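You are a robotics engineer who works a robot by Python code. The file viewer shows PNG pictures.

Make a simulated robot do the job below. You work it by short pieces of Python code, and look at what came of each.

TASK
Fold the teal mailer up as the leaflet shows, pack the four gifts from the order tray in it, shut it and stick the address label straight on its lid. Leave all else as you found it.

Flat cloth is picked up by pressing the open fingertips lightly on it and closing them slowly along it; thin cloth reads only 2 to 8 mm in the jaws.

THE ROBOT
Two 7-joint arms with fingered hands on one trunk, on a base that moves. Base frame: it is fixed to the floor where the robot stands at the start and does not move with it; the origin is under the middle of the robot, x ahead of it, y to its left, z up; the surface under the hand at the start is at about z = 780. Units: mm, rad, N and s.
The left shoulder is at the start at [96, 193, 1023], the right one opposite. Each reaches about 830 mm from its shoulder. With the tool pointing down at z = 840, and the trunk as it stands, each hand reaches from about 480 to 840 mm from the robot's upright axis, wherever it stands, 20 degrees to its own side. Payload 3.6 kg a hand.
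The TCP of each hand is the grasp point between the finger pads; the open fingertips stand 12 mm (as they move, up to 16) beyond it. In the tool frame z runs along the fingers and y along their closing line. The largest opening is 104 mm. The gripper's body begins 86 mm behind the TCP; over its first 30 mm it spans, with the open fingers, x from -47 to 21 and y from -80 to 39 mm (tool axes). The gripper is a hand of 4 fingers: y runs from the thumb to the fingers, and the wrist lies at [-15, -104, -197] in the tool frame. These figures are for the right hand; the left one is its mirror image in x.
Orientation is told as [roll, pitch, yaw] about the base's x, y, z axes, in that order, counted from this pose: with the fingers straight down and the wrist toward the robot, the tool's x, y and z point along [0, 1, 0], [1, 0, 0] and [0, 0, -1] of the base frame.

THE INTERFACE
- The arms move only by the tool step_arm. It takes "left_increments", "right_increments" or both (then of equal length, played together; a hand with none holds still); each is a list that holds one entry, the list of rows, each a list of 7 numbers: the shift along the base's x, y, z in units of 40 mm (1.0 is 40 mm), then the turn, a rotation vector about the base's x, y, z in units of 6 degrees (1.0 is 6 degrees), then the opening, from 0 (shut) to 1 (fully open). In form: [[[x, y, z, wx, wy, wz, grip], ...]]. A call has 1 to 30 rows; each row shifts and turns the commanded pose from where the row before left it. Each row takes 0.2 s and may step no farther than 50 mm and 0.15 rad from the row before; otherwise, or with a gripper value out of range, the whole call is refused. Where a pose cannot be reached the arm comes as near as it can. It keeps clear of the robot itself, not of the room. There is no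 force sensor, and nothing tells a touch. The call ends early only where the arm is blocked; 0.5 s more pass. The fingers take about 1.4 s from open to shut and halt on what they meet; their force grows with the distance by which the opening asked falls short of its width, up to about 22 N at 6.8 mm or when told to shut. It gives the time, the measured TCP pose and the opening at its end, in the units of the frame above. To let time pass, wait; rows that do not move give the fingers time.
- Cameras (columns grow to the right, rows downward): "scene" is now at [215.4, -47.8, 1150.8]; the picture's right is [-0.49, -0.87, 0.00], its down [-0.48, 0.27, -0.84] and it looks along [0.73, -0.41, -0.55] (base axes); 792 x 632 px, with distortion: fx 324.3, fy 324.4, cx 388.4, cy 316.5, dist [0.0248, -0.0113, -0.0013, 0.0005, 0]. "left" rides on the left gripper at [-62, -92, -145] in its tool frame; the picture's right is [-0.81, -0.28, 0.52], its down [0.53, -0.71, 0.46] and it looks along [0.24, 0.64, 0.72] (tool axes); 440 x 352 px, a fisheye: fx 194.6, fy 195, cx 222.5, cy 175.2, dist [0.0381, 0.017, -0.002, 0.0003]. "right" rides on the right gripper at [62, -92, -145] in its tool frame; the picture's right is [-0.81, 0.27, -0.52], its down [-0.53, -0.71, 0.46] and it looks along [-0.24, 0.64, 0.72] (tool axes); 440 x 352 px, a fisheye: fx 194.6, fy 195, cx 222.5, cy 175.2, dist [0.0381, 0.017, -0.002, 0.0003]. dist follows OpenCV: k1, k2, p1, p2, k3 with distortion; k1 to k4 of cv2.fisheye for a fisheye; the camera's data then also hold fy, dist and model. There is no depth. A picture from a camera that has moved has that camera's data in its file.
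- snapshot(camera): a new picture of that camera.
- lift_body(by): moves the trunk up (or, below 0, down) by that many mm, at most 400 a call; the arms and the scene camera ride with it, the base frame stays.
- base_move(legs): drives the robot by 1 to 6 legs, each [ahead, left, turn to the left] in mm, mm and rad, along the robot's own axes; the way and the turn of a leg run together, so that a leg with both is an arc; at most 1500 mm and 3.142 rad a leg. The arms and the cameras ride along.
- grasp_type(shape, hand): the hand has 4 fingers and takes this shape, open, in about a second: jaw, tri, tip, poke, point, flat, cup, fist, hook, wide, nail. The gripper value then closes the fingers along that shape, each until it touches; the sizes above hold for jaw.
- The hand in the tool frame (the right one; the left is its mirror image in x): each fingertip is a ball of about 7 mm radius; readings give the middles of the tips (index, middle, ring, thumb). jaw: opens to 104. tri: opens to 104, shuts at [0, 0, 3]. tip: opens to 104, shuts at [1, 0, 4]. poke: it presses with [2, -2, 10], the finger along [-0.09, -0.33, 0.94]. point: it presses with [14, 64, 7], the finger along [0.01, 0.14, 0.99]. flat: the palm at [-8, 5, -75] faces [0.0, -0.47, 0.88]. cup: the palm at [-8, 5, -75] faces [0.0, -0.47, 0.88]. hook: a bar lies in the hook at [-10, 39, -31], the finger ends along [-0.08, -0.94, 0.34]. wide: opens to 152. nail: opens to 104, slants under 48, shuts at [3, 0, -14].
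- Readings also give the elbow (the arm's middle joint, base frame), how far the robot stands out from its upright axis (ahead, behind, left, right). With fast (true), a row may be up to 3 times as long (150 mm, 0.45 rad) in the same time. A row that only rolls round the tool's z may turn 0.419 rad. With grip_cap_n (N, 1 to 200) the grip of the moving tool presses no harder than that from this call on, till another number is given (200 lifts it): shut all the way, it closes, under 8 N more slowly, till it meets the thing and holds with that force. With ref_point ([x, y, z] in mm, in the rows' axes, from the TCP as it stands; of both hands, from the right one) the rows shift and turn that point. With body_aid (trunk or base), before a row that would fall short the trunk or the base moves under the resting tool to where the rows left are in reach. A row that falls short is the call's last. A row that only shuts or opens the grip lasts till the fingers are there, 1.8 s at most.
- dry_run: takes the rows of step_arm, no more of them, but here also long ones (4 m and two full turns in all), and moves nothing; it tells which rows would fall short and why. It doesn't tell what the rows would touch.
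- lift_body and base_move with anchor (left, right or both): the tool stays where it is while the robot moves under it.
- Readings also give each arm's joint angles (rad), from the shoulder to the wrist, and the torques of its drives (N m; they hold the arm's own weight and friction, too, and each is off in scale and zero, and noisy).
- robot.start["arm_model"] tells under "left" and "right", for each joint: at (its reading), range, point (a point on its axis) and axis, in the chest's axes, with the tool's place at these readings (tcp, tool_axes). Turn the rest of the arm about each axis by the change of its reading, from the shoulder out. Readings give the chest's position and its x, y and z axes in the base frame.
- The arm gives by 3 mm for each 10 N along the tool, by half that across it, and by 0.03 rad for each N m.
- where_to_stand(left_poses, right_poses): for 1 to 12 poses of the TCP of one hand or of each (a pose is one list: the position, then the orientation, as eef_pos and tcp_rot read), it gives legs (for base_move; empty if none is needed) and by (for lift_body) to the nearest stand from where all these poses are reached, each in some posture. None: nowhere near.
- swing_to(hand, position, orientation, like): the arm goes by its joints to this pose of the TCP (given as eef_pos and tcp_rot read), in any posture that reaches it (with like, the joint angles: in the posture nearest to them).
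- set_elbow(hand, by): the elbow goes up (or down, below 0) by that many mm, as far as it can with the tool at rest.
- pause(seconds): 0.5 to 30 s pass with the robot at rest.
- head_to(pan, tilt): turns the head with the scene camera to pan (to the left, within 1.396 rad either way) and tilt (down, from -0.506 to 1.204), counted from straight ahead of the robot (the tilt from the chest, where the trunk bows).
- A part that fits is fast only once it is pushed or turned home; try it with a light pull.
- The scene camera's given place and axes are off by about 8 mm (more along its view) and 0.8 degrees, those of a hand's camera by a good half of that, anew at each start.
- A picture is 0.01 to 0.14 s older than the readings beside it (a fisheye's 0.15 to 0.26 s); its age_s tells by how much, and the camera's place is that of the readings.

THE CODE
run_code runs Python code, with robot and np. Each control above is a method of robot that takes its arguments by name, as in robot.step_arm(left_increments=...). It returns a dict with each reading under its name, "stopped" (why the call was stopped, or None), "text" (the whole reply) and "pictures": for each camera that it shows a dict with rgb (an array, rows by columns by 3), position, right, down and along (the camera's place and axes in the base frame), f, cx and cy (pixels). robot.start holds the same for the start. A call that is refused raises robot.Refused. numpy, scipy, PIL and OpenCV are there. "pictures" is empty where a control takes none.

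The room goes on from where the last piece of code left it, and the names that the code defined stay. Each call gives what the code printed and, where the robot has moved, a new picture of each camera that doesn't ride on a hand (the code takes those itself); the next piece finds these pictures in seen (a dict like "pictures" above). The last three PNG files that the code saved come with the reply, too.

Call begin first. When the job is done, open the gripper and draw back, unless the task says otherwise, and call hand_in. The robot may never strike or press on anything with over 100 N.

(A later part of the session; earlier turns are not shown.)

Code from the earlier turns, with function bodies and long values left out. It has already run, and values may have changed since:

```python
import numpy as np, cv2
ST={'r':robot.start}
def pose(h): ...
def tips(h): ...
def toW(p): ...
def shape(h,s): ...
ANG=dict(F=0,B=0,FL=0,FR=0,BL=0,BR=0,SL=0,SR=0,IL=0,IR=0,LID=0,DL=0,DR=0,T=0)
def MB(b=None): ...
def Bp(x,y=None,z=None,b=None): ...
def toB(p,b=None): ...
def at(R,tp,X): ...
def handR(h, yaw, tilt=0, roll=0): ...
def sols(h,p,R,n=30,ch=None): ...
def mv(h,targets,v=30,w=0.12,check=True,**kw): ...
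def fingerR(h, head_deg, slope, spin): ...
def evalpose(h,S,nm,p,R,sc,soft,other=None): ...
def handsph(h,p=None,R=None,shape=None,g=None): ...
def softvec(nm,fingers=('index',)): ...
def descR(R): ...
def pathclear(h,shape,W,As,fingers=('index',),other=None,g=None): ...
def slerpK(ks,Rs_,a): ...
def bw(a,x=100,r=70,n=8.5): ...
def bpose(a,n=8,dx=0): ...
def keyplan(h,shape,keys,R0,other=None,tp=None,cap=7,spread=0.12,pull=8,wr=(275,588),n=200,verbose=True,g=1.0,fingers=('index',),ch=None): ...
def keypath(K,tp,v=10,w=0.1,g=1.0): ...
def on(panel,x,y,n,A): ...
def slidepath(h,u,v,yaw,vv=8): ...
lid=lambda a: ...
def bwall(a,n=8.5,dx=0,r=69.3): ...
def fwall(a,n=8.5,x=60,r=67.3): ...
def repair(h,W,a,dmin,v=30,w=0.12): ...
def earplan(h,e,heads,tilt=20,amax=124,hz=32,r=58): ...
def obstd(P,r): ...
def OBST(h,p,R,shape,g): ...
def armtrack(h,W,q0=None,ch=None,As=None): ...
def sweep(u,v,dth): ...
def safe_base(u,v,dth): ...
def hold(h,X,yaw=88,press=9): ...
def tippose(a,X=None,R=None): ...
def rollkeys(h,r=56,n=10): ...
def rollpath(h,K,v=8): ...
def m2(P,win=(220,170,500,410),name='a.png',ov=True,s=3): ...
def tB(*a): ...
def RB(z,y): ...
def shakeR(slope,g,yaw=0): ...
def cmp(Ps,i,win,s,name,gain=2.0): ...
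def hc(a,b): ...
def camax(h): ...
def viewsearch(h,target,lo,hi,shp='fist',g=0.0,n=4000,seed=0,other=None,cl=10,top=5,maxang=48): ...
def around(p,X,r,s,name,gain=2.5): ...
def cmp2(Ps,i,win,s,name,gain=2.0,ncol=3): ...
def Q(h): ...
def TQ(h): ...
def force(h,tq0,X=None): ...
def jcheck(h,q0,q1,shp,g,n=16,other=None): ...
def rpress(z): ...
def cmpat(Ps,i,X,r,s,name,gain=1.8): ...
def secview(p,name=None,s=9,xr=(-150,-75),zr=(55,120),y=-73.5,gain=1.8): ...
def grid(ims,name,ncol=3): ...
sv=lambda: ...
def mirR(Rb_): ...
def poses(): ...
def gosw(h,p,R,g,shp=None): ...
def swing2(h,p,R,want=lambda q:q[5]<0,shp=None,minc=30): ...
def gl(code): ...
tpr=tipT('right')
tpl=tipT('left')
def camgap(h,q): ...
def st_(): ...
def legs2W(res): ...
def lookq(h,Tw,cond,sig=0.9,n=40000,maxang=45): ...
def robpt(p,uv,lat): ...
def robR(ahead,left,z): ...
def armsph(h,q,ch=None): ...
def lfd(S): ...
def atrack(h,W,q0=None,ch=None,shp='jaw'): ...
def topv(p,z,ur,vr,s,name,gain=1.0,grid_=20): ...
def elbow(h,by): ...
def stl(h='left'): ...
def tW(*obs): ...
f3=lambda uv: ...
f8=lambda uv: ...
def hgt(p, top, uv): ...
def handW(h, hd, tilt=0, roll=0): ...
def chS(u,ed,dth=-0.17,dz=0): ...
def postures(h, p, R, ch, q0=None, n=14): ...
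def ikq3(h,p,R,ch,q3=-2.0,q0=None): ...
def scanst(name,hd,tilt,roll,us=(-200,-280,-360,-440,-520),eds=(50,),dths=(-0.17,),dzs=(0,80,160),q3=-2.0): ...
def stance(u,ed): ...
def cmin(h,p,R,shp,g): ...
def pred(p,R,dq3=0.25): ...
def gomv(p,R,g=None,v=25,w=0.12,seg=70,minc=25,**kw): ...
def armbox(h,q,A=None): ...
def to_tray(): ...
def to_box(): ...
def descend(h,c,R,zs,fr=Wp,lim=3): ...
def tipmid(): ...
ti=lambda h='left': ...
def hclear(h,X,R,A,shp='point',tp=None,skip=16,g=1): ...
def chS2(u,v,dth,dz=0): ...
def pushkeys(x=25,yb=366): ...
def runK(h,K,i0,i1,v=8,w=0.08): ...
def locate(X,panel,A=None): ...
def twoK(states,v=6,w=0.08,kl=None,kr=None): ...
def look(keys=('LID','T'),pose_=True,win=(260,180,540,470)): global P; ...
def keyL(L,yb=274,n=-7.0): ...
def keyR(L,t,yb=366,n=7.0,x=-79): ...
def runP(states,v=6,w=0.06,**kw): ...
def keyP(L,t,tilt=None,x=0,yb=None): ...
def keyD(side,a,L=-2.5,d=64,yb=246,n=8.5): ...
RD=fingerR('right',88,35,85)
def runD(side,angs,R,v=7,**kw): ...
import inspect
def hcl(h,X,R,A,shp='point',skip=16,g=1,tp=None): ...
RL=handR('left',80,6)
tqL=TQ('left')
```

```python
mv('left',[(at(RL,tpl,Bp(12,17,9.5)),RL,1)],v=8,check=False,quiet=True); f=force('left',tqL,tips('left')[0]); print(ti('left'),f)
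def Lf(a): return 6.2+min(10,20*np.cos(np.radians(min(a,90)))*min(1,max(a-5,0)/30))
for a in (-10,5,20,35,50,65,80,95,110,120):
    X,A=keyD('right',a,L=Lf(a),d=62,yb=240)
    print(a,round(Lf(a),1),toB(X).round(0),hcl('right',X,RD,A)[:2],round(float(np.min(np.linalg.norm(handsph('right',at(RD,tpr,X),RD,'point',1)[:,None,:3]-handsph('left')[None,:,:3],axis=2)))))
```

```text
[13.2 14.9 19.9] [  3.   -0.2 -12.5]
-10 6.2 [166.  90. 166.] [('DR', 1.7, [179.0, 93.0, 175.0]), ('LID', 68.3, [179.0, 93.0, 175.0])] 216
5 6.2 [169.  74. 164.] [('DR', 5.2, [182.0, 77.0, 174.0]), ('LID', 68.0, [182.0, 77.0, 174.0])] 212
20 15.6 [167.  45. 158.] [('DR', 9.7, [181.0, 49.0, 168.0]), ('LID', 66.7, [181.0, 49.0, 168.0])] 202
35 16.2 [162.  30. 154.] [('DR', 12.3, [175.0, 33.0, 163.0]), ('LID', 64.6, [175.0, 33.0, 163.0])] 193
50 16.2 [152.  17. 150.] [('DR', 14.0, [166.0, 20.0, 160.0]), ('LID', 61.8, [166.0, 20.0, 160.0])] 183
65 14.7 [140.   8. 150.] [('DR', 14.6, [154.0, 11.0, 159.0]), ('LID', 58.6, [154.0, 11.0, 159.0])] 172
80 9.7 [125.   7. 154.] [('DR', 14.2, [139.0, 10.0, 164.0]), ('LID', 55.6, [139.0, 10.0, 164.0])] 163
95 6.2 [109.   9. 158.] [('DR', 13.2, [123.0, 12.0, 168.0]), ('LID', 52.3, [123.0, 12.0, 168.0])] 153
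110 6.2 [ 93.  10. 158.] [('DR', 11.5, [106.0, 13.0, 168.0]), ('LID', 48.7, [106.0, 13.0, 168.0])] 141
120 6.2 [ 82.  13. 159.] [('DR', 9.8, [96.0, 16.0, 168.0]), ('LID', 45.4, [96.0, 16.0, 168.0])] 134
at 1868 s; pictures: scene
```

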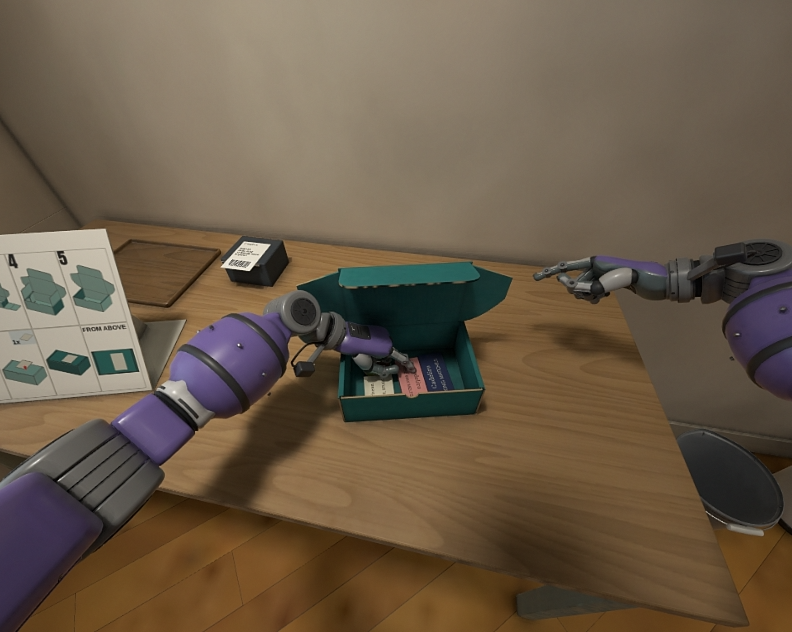

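```python
X0,_=keyD('right',-6,L=6.2,d=65,yb=240); print(toB(X0), hcl('right',X0,RD,{})[:2])
mv('right',[(at(RD,tpr,Bp(215,88,166)),RD,1),(at(RD,tpr,X0),RD,1)],v=10,quiet=True); print(ti('right'))
tqR=TQ('right')
def stepD(side,a,L,R,d=64,yb=240,v=6,n=8.5):
    tp_=tpl if side=='left' else tpr
    X,_=keyD(side,a,L=L,d=d,yb=yb,n=n); mv(side,[(at(R,tp_,X),R,1)],v=v,quiet=True,check=False)
for a,L in [(6,6.2),(13,10),(20,13.5),(28,16)]:
    stepD('right',a,L,RD); print(a,ti('right'),force('right',tqR,tips('right')[0]),force('left',tqL,tips('left')[0]))
ANG.update(LID=16,DR=28)
look(keys=('LID','DR','DL'),win=(200,130,600,500)); print(locate(ti('right'),'DR'))
```

```text
[169.76  86.14 165.34] [('DR', 6.8, [195.0, 61.0, 184.0]), ('LID', 71.3, [183.0, 89.0, 175.0])]
[167.7  88.2 163.7]
6 [170.1  74.2 163.8] [ 2.7 -3.7  0.7] [  0.5   0.7 -12.1]
13 [170.2  62.5 163.4] [ 4.5 -4.4  1.1] [  0.9   1.  -13.2]
20 [168.1  49.5 159. ] [ 3.9 -6.2  0.2] [  1.3   0.4 -12.8]
28 [166.3  38.7 155.7] [ 5.3 -8.7 -0.1] [  1.4   1.1 -12.7]
BOX {'u': 88.1, 'v': 612.0, 'yaw': 4.4} {'LID': 16.6, 'DR': 26.7, 'DL': 2.8} score 523
[168.8 239.3  10.9]
at 1876 s; pictures: scene, a.png, b.png
```

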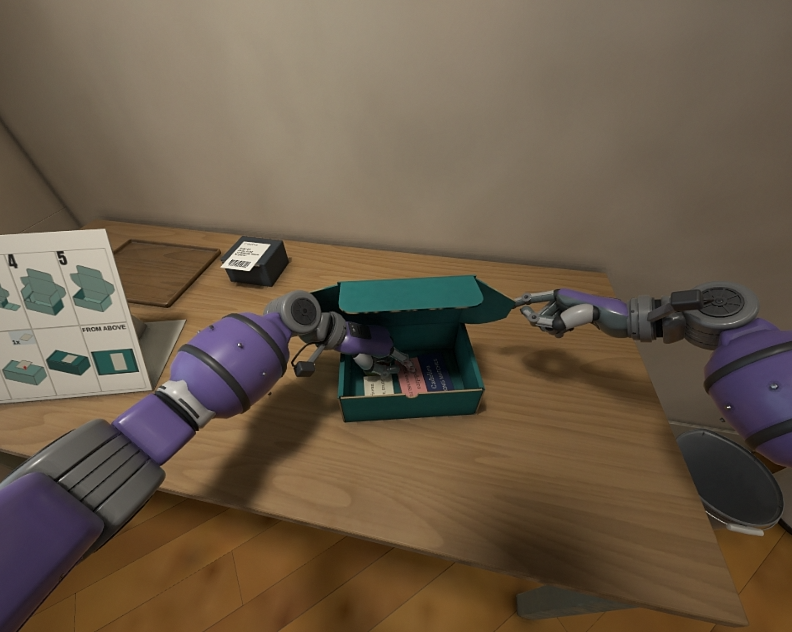

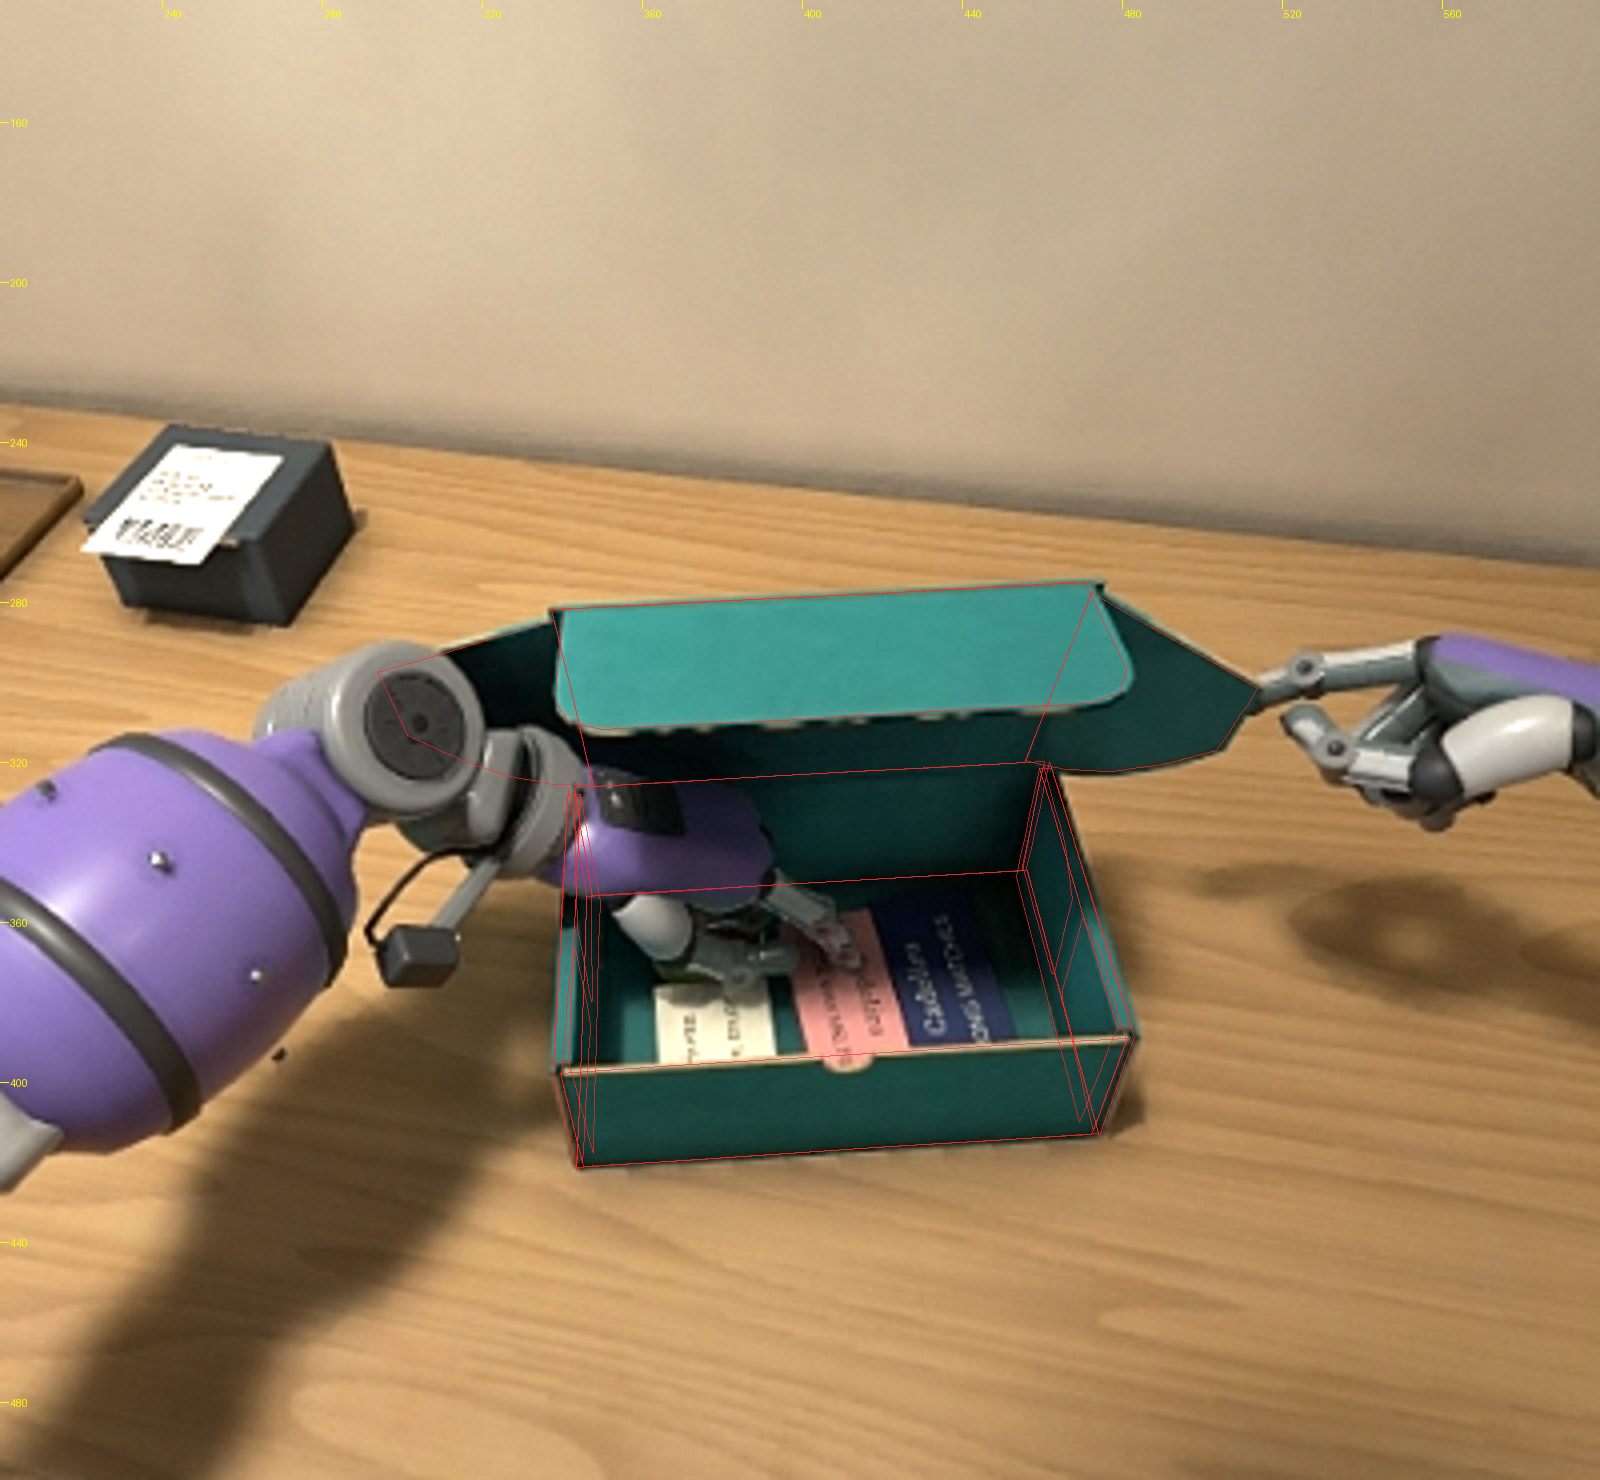

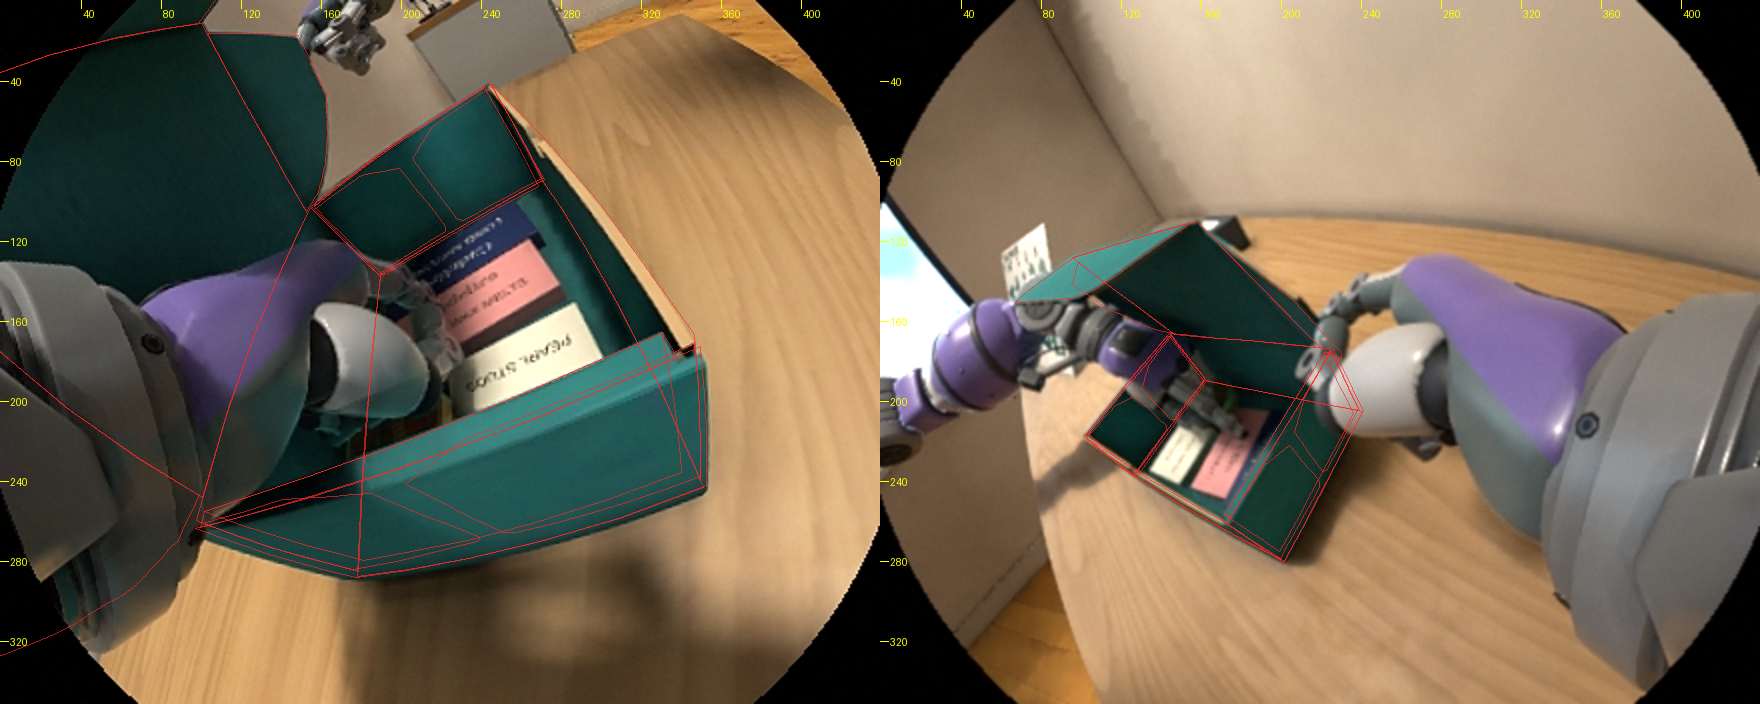

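```python
for a,L in [(37,18),(46,18),(55,17)]:
    stepD('right',a,L,RD); print(a,ti('right'),force('right',tqR,tips('right')[0]),force('left',tqL,tips('left')[0]))
ANG.update(LID=17,DR=55)
look(keys=('LID','DR'),win=(260,200,580,460)); print(locate(ti('right'),'DR'))
```

```text
37 [160.4  26.7 150.9] [  5.7 -10.1  -0.2] [  1.1  -0.1 -12.6]
46 [155.8  16.1 149.1] [ 5.5 -9.3  1.5] [ -0.1   0.7 -10.5]
55 [148.2  11.4 147.2] [ 4.7 -8.9 -0.6] [  1.    0.6 -13.2]
BOX {'u': 88.5, 'v': 612.0, 'yaw': 4.4} {'LID': 17.4, 'DR': 55.2} score 526
[167.9 239.2   7.9]
at 1879 s; pictures: scene, a.png, b.png
```

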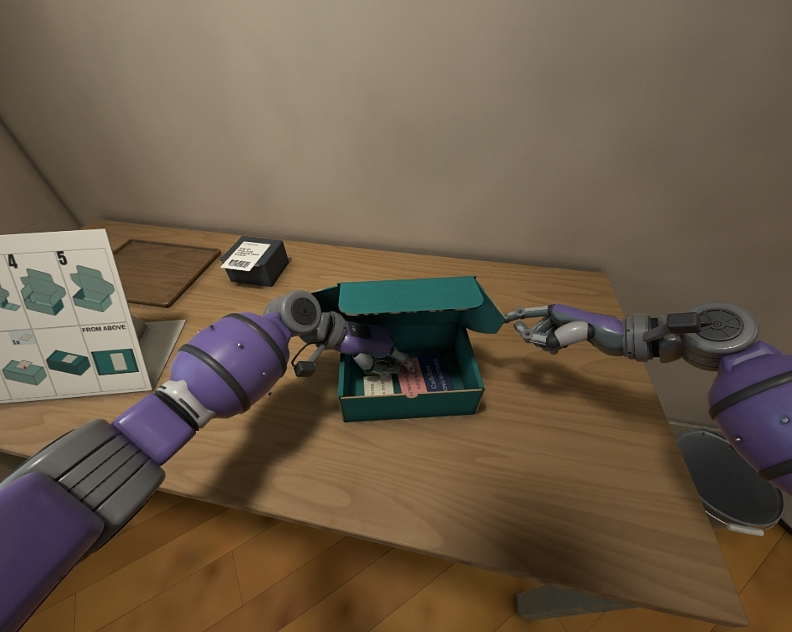

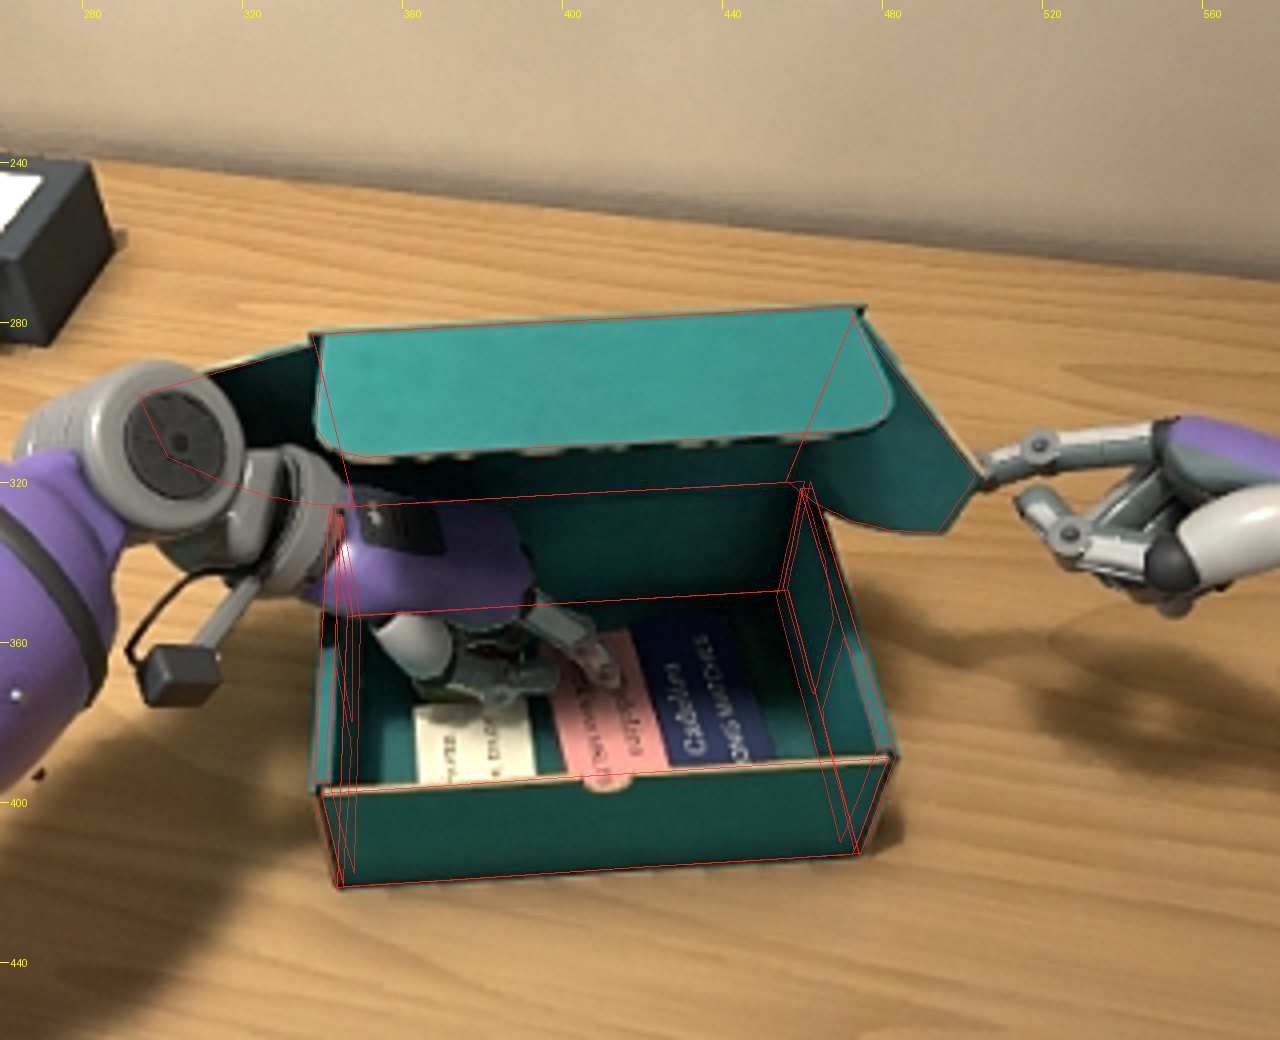

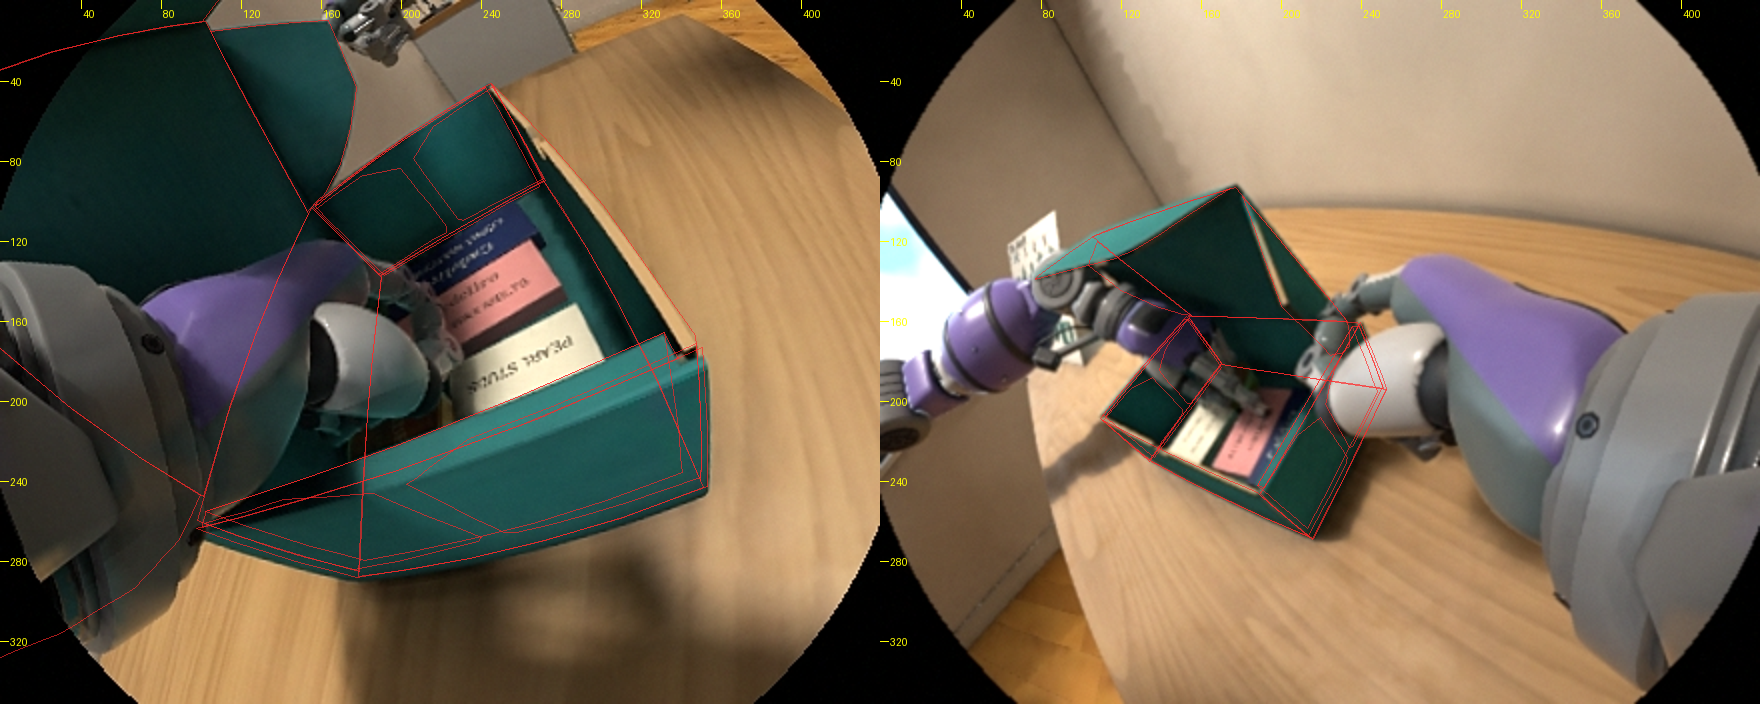

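```python
for a,L in [(64,15.5),(73,13.5),(82,11.5),(91,9.5)]:
    stepD('right',a,L,RD); print(a,ti('right'),force('right',tqR,tips('right')[0]),force('left',tqL,tips('left')[0]))
ANG.update(LID=10,DR=90)
look(keys=('LID','DR'),win=(260,200,580,460)); print(locate(ti('right'),'DR'))
```

```text
64 [142.9   5.9 147.9] [ 4.7 -9.8 -0.9] [  1.4   0.8 -12.7]
73 [132.3   3.3 151.5] [ 3.6 -8.6 -0.7] [ -0.    0.1 -11.3]
82 [123.    4.4 151.8] [ 1.8 -5.3 -2.4] [  1.1  -0.1 -12.6]
91 [114.    3.4 155.7] [ 1.9 -5.1 -0.9] [  1.4  -0.2 -12.4]
BOX {'u': 88.3, 'v': 612.2, 'yaw': 4.5} {'LID': 11.2, 'DR': 93.7} score 499
[166.6 243.6  12.1]
at 1883 s; pictures: scene, a.png, b.png
```

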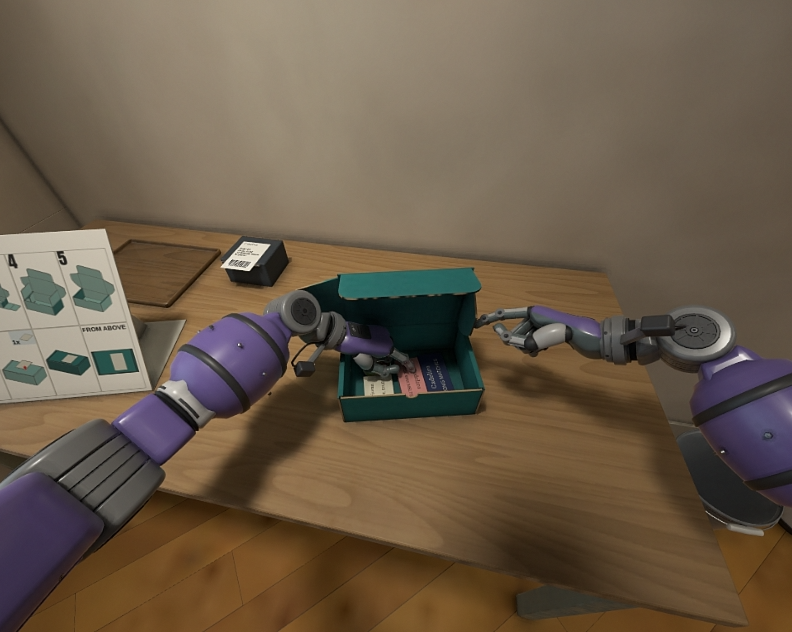

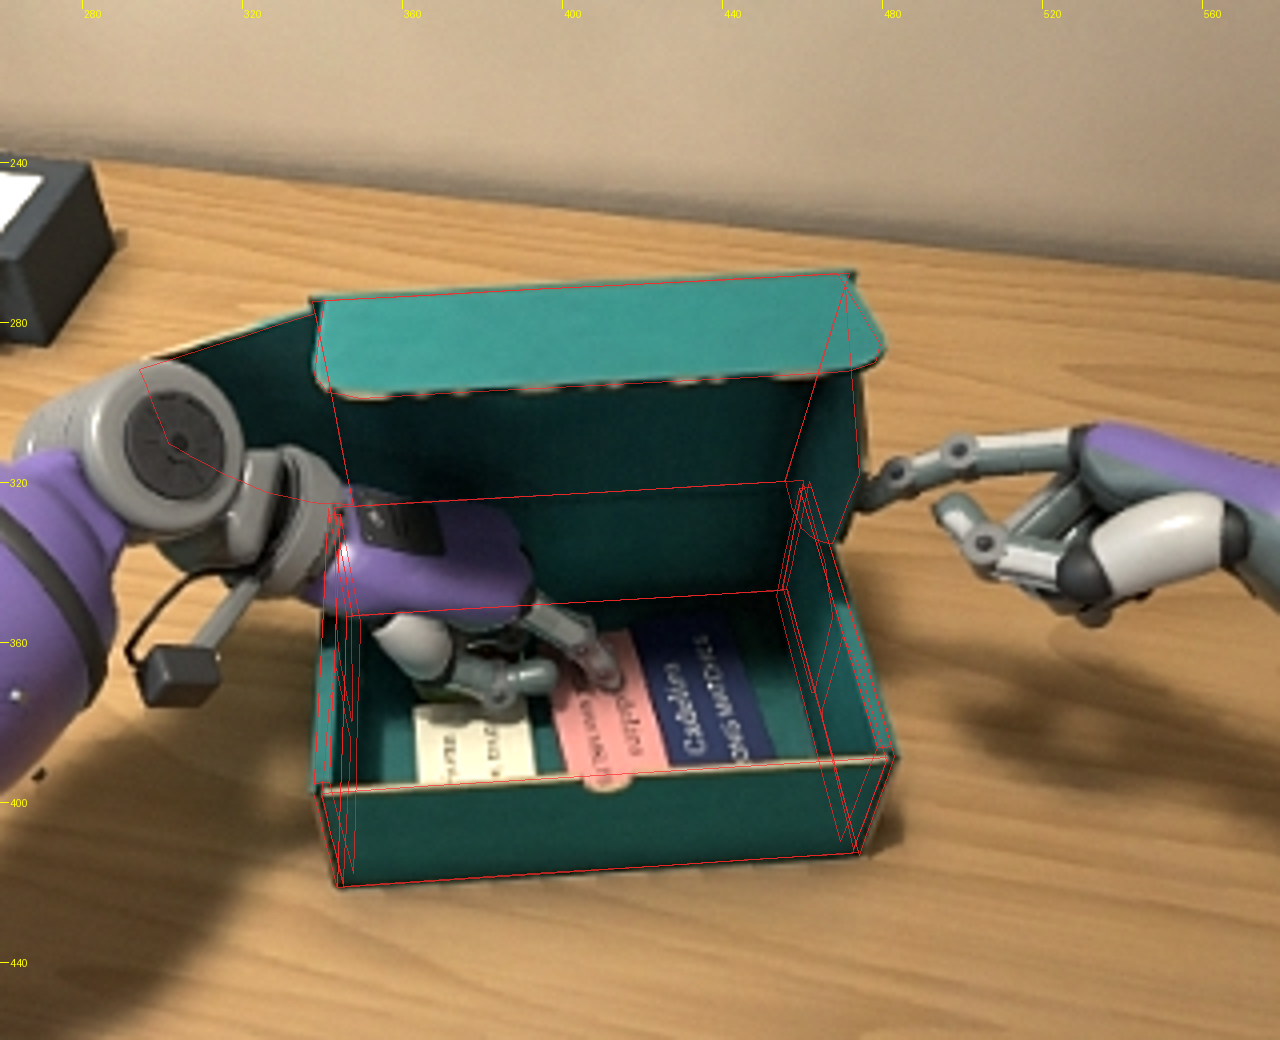

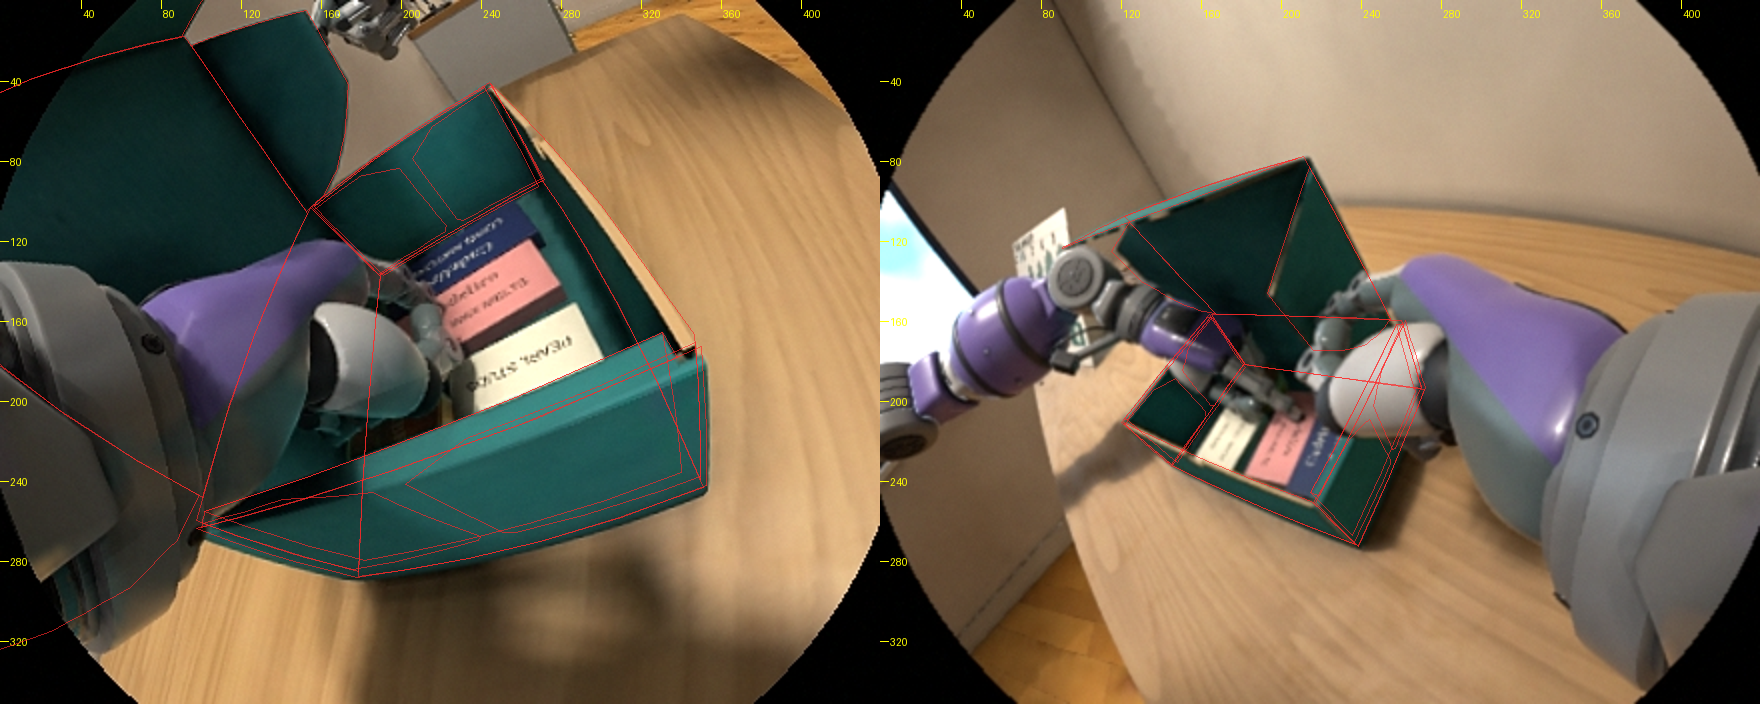

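```python
for a,L in [(100,8.5),(108,7),(116,5.5)]:
    stepD('right',a,L,RD,d=63); print(a,ti('right'),force('right',tqR,tips('right')[0]),force('left',tqL,tips('left')[0]))
ANG.update(LID=7,DR=116)
look(keys=('LID','DR'),win=(260,200,580,460)); print(locate(ti('right'),'DR'))
robot.pause(seconds=5)
for a,L in [(100,7),(85,7),(70,7)]:
    stepD('right',a,L,RD,d=63,v=10)
mv('right',[(at(RD,tpr,Bp(160,5,158)),RD,1)],v=10,quiet=True)
ANG.update(LID=8,DR=85)
look(keys=('LID','DR'),win=(260,200,580,460))
```

```text
100 [103.2   3.6 154.5] [ 3.3 -6.3  0.5] [  1.4   0.9 -12.8]
108 [ 94.6   8.6 160. ] [ 0.6 -3.5 -2.1] [  0.1  -1.1 -10.9]
116 [ 86.1  12.7 158.8] [-0.3 -2.9 -0.9] [  0.6   0.4 -10.6]
BOX {'u': 88.3, 'v': 612.4, 'yaw': 4.6} {'LID': 4.5, 'DR': 119.1} score 516
[169.1 238.4  12.4]
BOX {'u': 89.4, 'v': 612.6, 'yaw': 4.2} {'LID': 2.1, 'DR': 91.6} score 533
at 1896 s; pictures: scene, a.png, b.png
```

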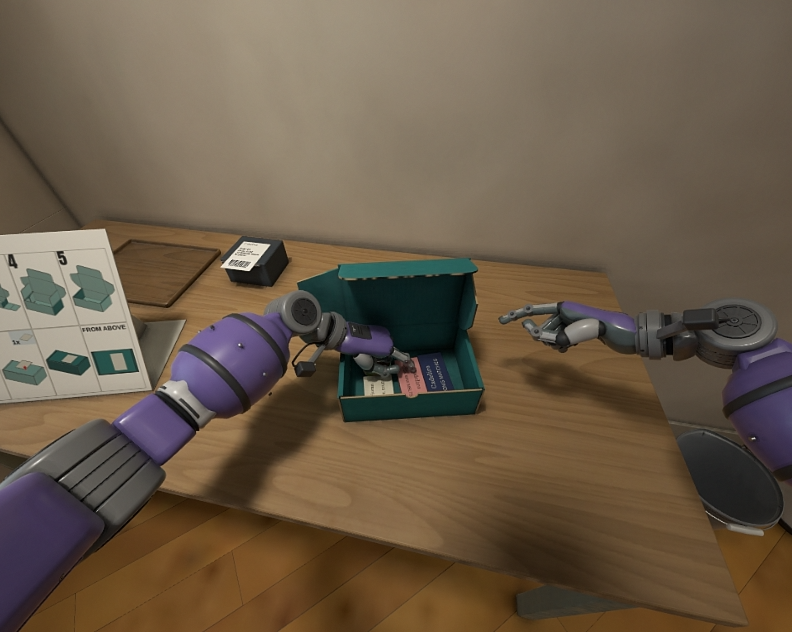

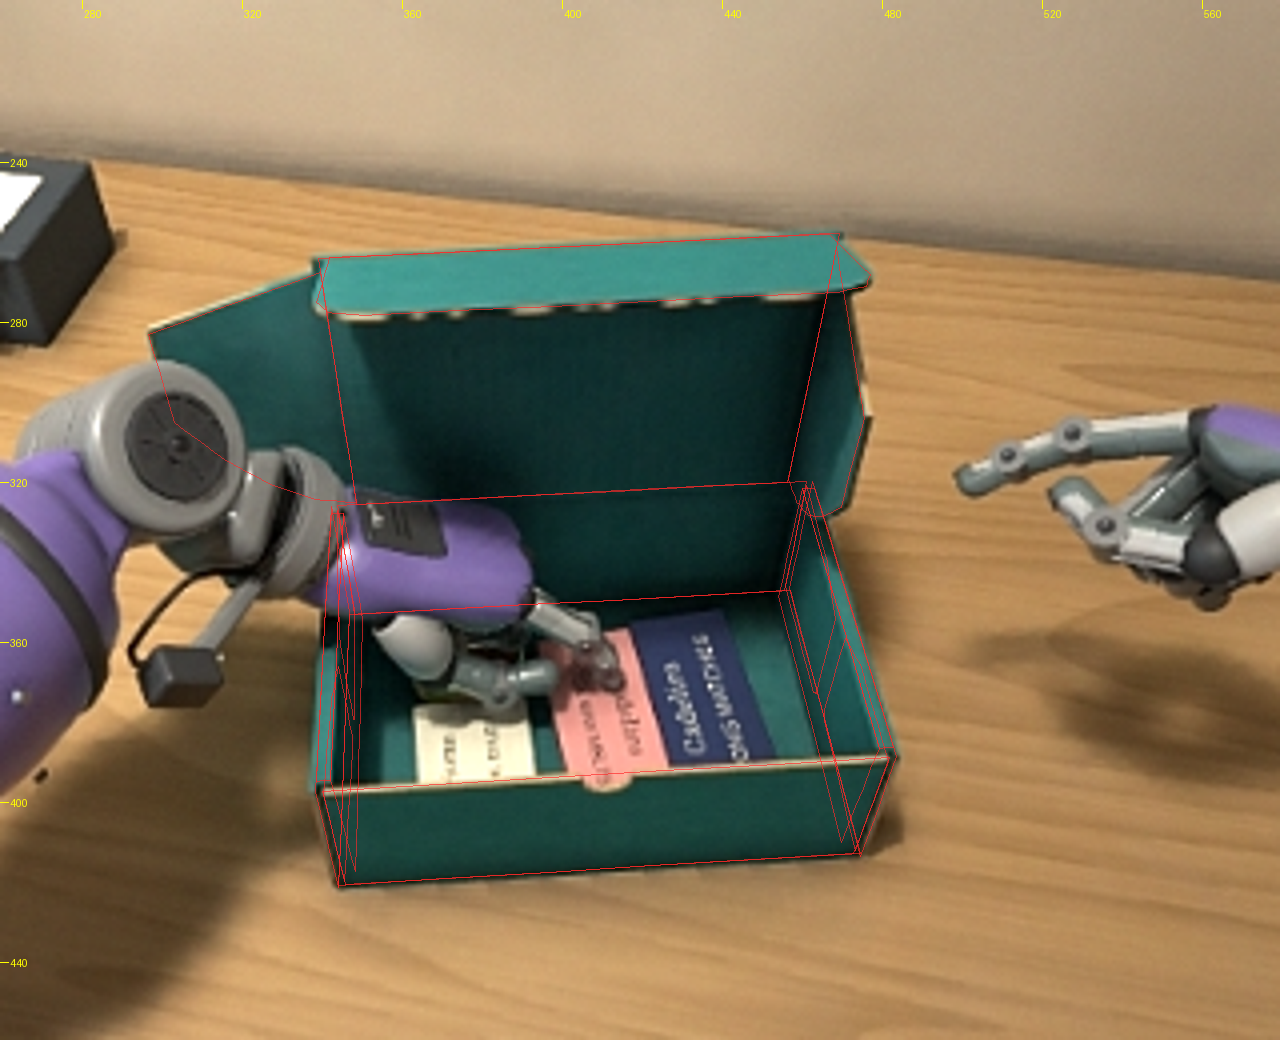

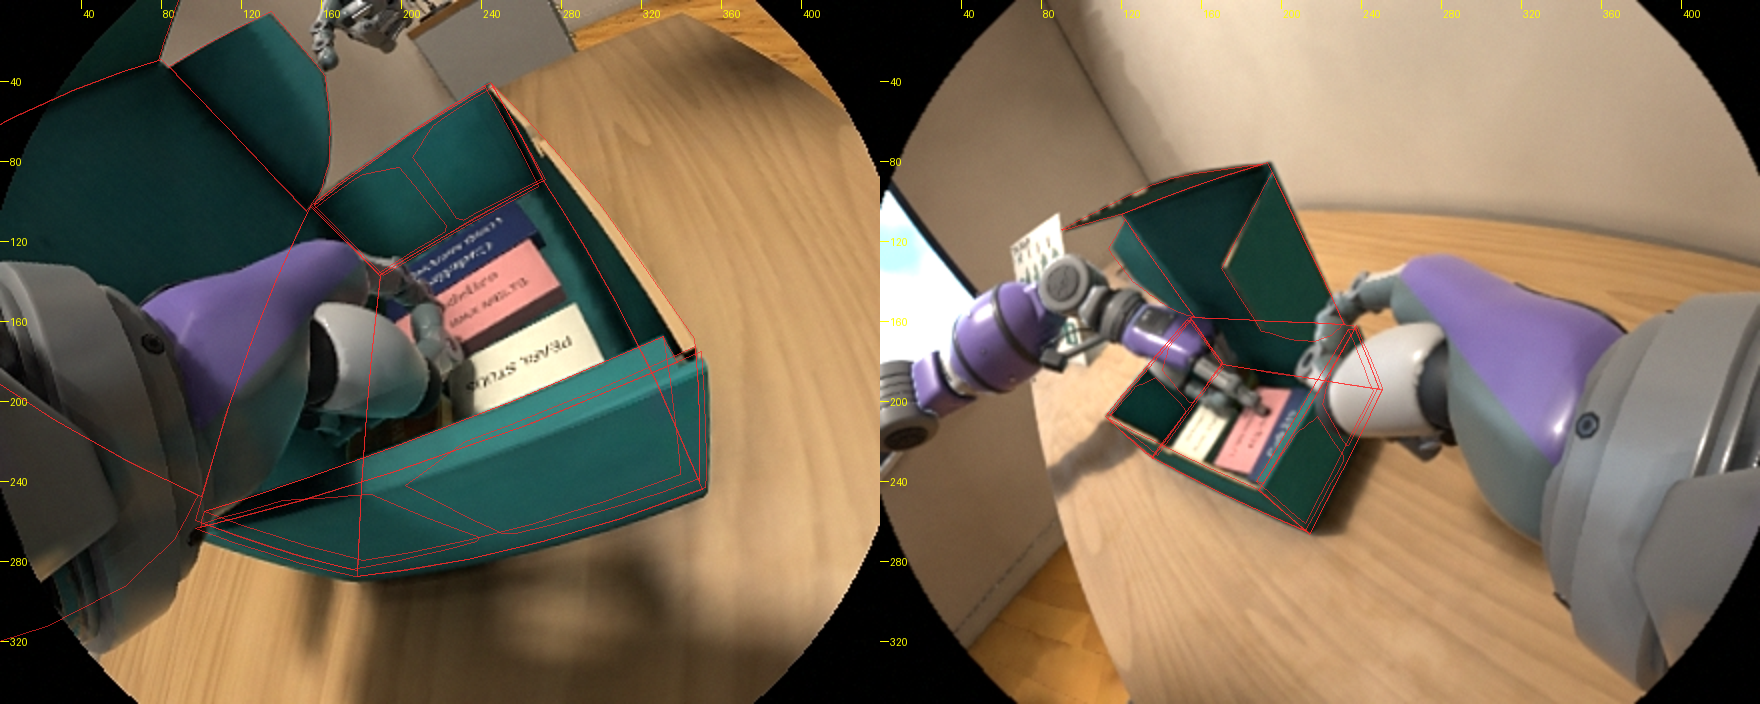

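```python
print(np.round(MB().T@RD,2)); 
for args in [(88,35,85),(-88,35,-85),(-88,35,85),(88,35,-85)]:
    print(args,np.round(MB().T@fingerR('left',*args),2).tolist())
for yaw in (0,20,35,50,60):
    for tilt in (-15,-5,5):
        for c in [(0,10),(0,-10)]:
            R=handR('right',yaw,tilt); X=Bp(c[0],c[1],20); p=at(R,tpr,X)
            s=sols('right',p,R,n=8)
            print(yaw,tilt,c,[(a,b) for a,b,_ in hcl('right',X,R,{})[:3]], [(np.round(x[0],2).tolist(),round(x[1],2)) for x in s[:1]])
```

```text
[[-0.57 -0.21 -0.8 ]
 [-0.11  0.98 -0.17]
 [ 0.82 -0.01 -0.58]]
(88, 35, 85) [[-0.57, 0.13, 0.81], [0.07, 0.99, -0.11], [-0.82, -0.01, -0.58]]
(-88, 35, -85) [[-0.57, -0.13, -0.81], [-0.07, 0.99, -0.11], [0.82, -0.01, -0.58]]
(-88, 35, 85) [[0.57, -0.2, -0.8], [-0.11, -0.98, 0.17], [-0.82, -0.01, -0.58]]
(88, 35, -85) [[0.57, 0.2, 0.8], [0.11, -0.98, 0.17], [0.82, -0.01, -0.58]]
0 -15 (0, 10) [('F', 15.8), ('base', 26.6), ('T', 51.6)] [([1.75, 0.46, -1.92, 1.71, 0.88, -1.09, 1.46], 0.65)]
0 -15 (0, -10) [('F', 0.4), ('base', 26.6), ('IR', 57.1)] [([1.66, 0.51, -1.82, 1.79, 0.81, -1.18, 1.46], 0.72)]
0 -5 (0, 10) [('F', 0.8), ('base', 27.2), ('IR', 55.0)] [([0.9, 0.39, -0.94, 1.81, 0.2, -1.44, 0.91], 0.57)]
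0 -5 (0, -10) [('F', -11.7), ('base', 27.2), ('IR', 55.0)] [([0.85, 0.41, -0.93, 1.88, 0.17, -1.47, 0.92], 0.54)]
0 5 (0, 10) [('F', -13.3), ('base', 27.3), ('IR', 52.8)] [([0.69, 0.34, -0.82, 1.86, -0.08, -1.29, 0.84], 0.65)]
0 5 (0, -10) [('F', -10.0), ('base', 27.3), ('IR', 52.8)] [([0.63, 0.35, -0.81, 1.93, -0.12, -1.31, 0.84], 0.59)]
20 -15 (0, 10) [('F', 19.5), ('base', 26.6), ('DR', 33.6)] [([1.57, 0.57, -1.65, 1.67, 0.9, -1.06, 0.87], 0.84)]
20 -15 (0, -10) [('F', 2.8), ('base', 26.6), ('DR', 45.0)] [([1.64, 0.59, -1.77, 1.76, 0.88, -1.02, 0.98], 0.75)]
20 -5 (0, 10) [('F', 5.5), ('base', 27.2), ('DR', 42.4)] [([0.93, 0.51, -0.91, 1.79, 0.46, -1.23, 0.53], 0.73)]
20 -5 (0, -10) [('F', -11.5), ('base', 27.2), ('IR', 44.0)] [([0.88, 0.53, -0.9, 1.86, 0.43, -1.25, 0.55], 0.65)]
20 5 (0, 10) [('F', -8.4), ('base', 27.3), ('PR', 31.6)] [([1.31, 0.7, -1.56, 1.84, 0.29, -0.89, 1.13], 0.67)]
20 5 (0, -10) [('F', -8.6), ('base', 27.3), ('IR', 32.3)] [([1.34, 0.73, -1.64, 1.91, 0.24, -0.91, 1.22], 0.6)]
35 -15 (0, 10) [('DR', 14.7), ('T', 15.2), ('base', 26.6)] [([1.15, 0.5, -1.01, 1.6, 0.8, -1.28, 0.21], 0.73)]
35 -15 (0, -10) [('F', 8.5), ('base', 26.6), ('DR', 29.4)] [([1.11, 0.53, -1.01, 1.69, 0.78, -1.3, 0.25], 0.71)]
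35 -5 (0, 10) [('F', 14.6), ('DR', 22.4), ('base', 27.2)] [([0.98, 0.55, -0.89, 1.7, 0.69, -1.12, 0.17], 0.81)]
35 -5 (0, -10) [('F', -5.4), ('base', 27.2), ('IR', 33.9)] [([0.93, 0.58, -0.88, 1.78, 0.66, -1.14, 0.2], 0.73)]
35 5 (0, 10) [('F', 0.8), ('PR', 21.0), ('IR', 21.0)] [([0.79, 0.56, -0.76, 1.75, 0.62, -0.93, 0.08], 0.77)]
35 5 (0, -10) [('F', -12.2), ('PR', 21.0), ('IR', 21.0)] [([0.74, 0.58, -0.74, 1.82, 0.58, -0.94, 0.11], 0.69)]
50 -15 (0, 10) [('DR', -7.7), ('T', -5.8), ('base', 26.6)] [([1.19, 0.49, -1.0, 1.49, 0.95, -1.25, -0.15], 0.76)]
50 -15 (0, -10) [('DR', 8.8), ('T', 12.9), ('F', 18.3)] [([1.15, 0.53, -1.0, 1.58, 0.93, -1.26, -0.11], 0.74)]
50 -5 (0, 10) [('DR', -0.7), ('base', 27.2), ('F', 27.9)] [([1.03, 0.54, -0.87, 1.56, 0.94, -1.09, -0.24], 0.92)]
50 -5 (0, -10) [('F', 7.9), ('DR', 17.2), ('base', 27.2)] [([0.99, 0.57, -0.86, 1.65, 0.91, -1.1, -0.2], 0.86)]
50 5 (0, 10) [('DR', 15.1), ('PR', 16.8), ('IR', 16.8)] [([0.88, 0.55, -0.74, 1.59, 0.98, -0.92, -0.39], 0.92)]
50 5 (0, -10) [('F', -1.9), ('PR', 16.8), ('IR', 16.8)] [([1.14, 0.76, -1.23, 1.67, 1.04, -0.65, -0.1], 0.84)]
60 -15 (0, 10) [('T', -20.6), ('DR', -19.8), ('LID', 24.8)] [([1.22, 0.46, -0.99, 1.39, 1.04, -1.26, -0.4], 0.75)]
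60 -15 (0, -10) [('DR', -6.1), ('T', -2.2), ('base', 26.6)] [([1.18, 0.5, -0.99, 1.5, 1.02, -1.27, -0.35], 0.74)]
60 -5 (0, 10) [('DR', -16.3), ('T', 20.5), ('IR', 27.0)] [([1.57, 0.64, -1.66, 1.45, 1.47, -0.68, -0.35], 0.91)]
60 -5 (0, -10) [('DR', 1.0), ('F', 18.6), ('IR', 27.0)] [([1.4, 0.69, -1.44, 1.54, 1.3, -0.8, -0.31], 0.97)]
60 5 (0, 10) [('DR', 0.8), ('PR', 15.0), ('IR', 15.0)] [([0.94, 0.52, -0.72, 1.45, 1.17, -0.99, -0.7], 0.92)]
60 5 (0, -10) [('F', 11.0), ('PR', 15.0), ('IR', 15.0)] [([0.89, 0.56, -0.71, 1.54, 1.14, -0.99, -0.65], 0.96)]
at 1896 s; pictures: none, as the robot has not moved
```

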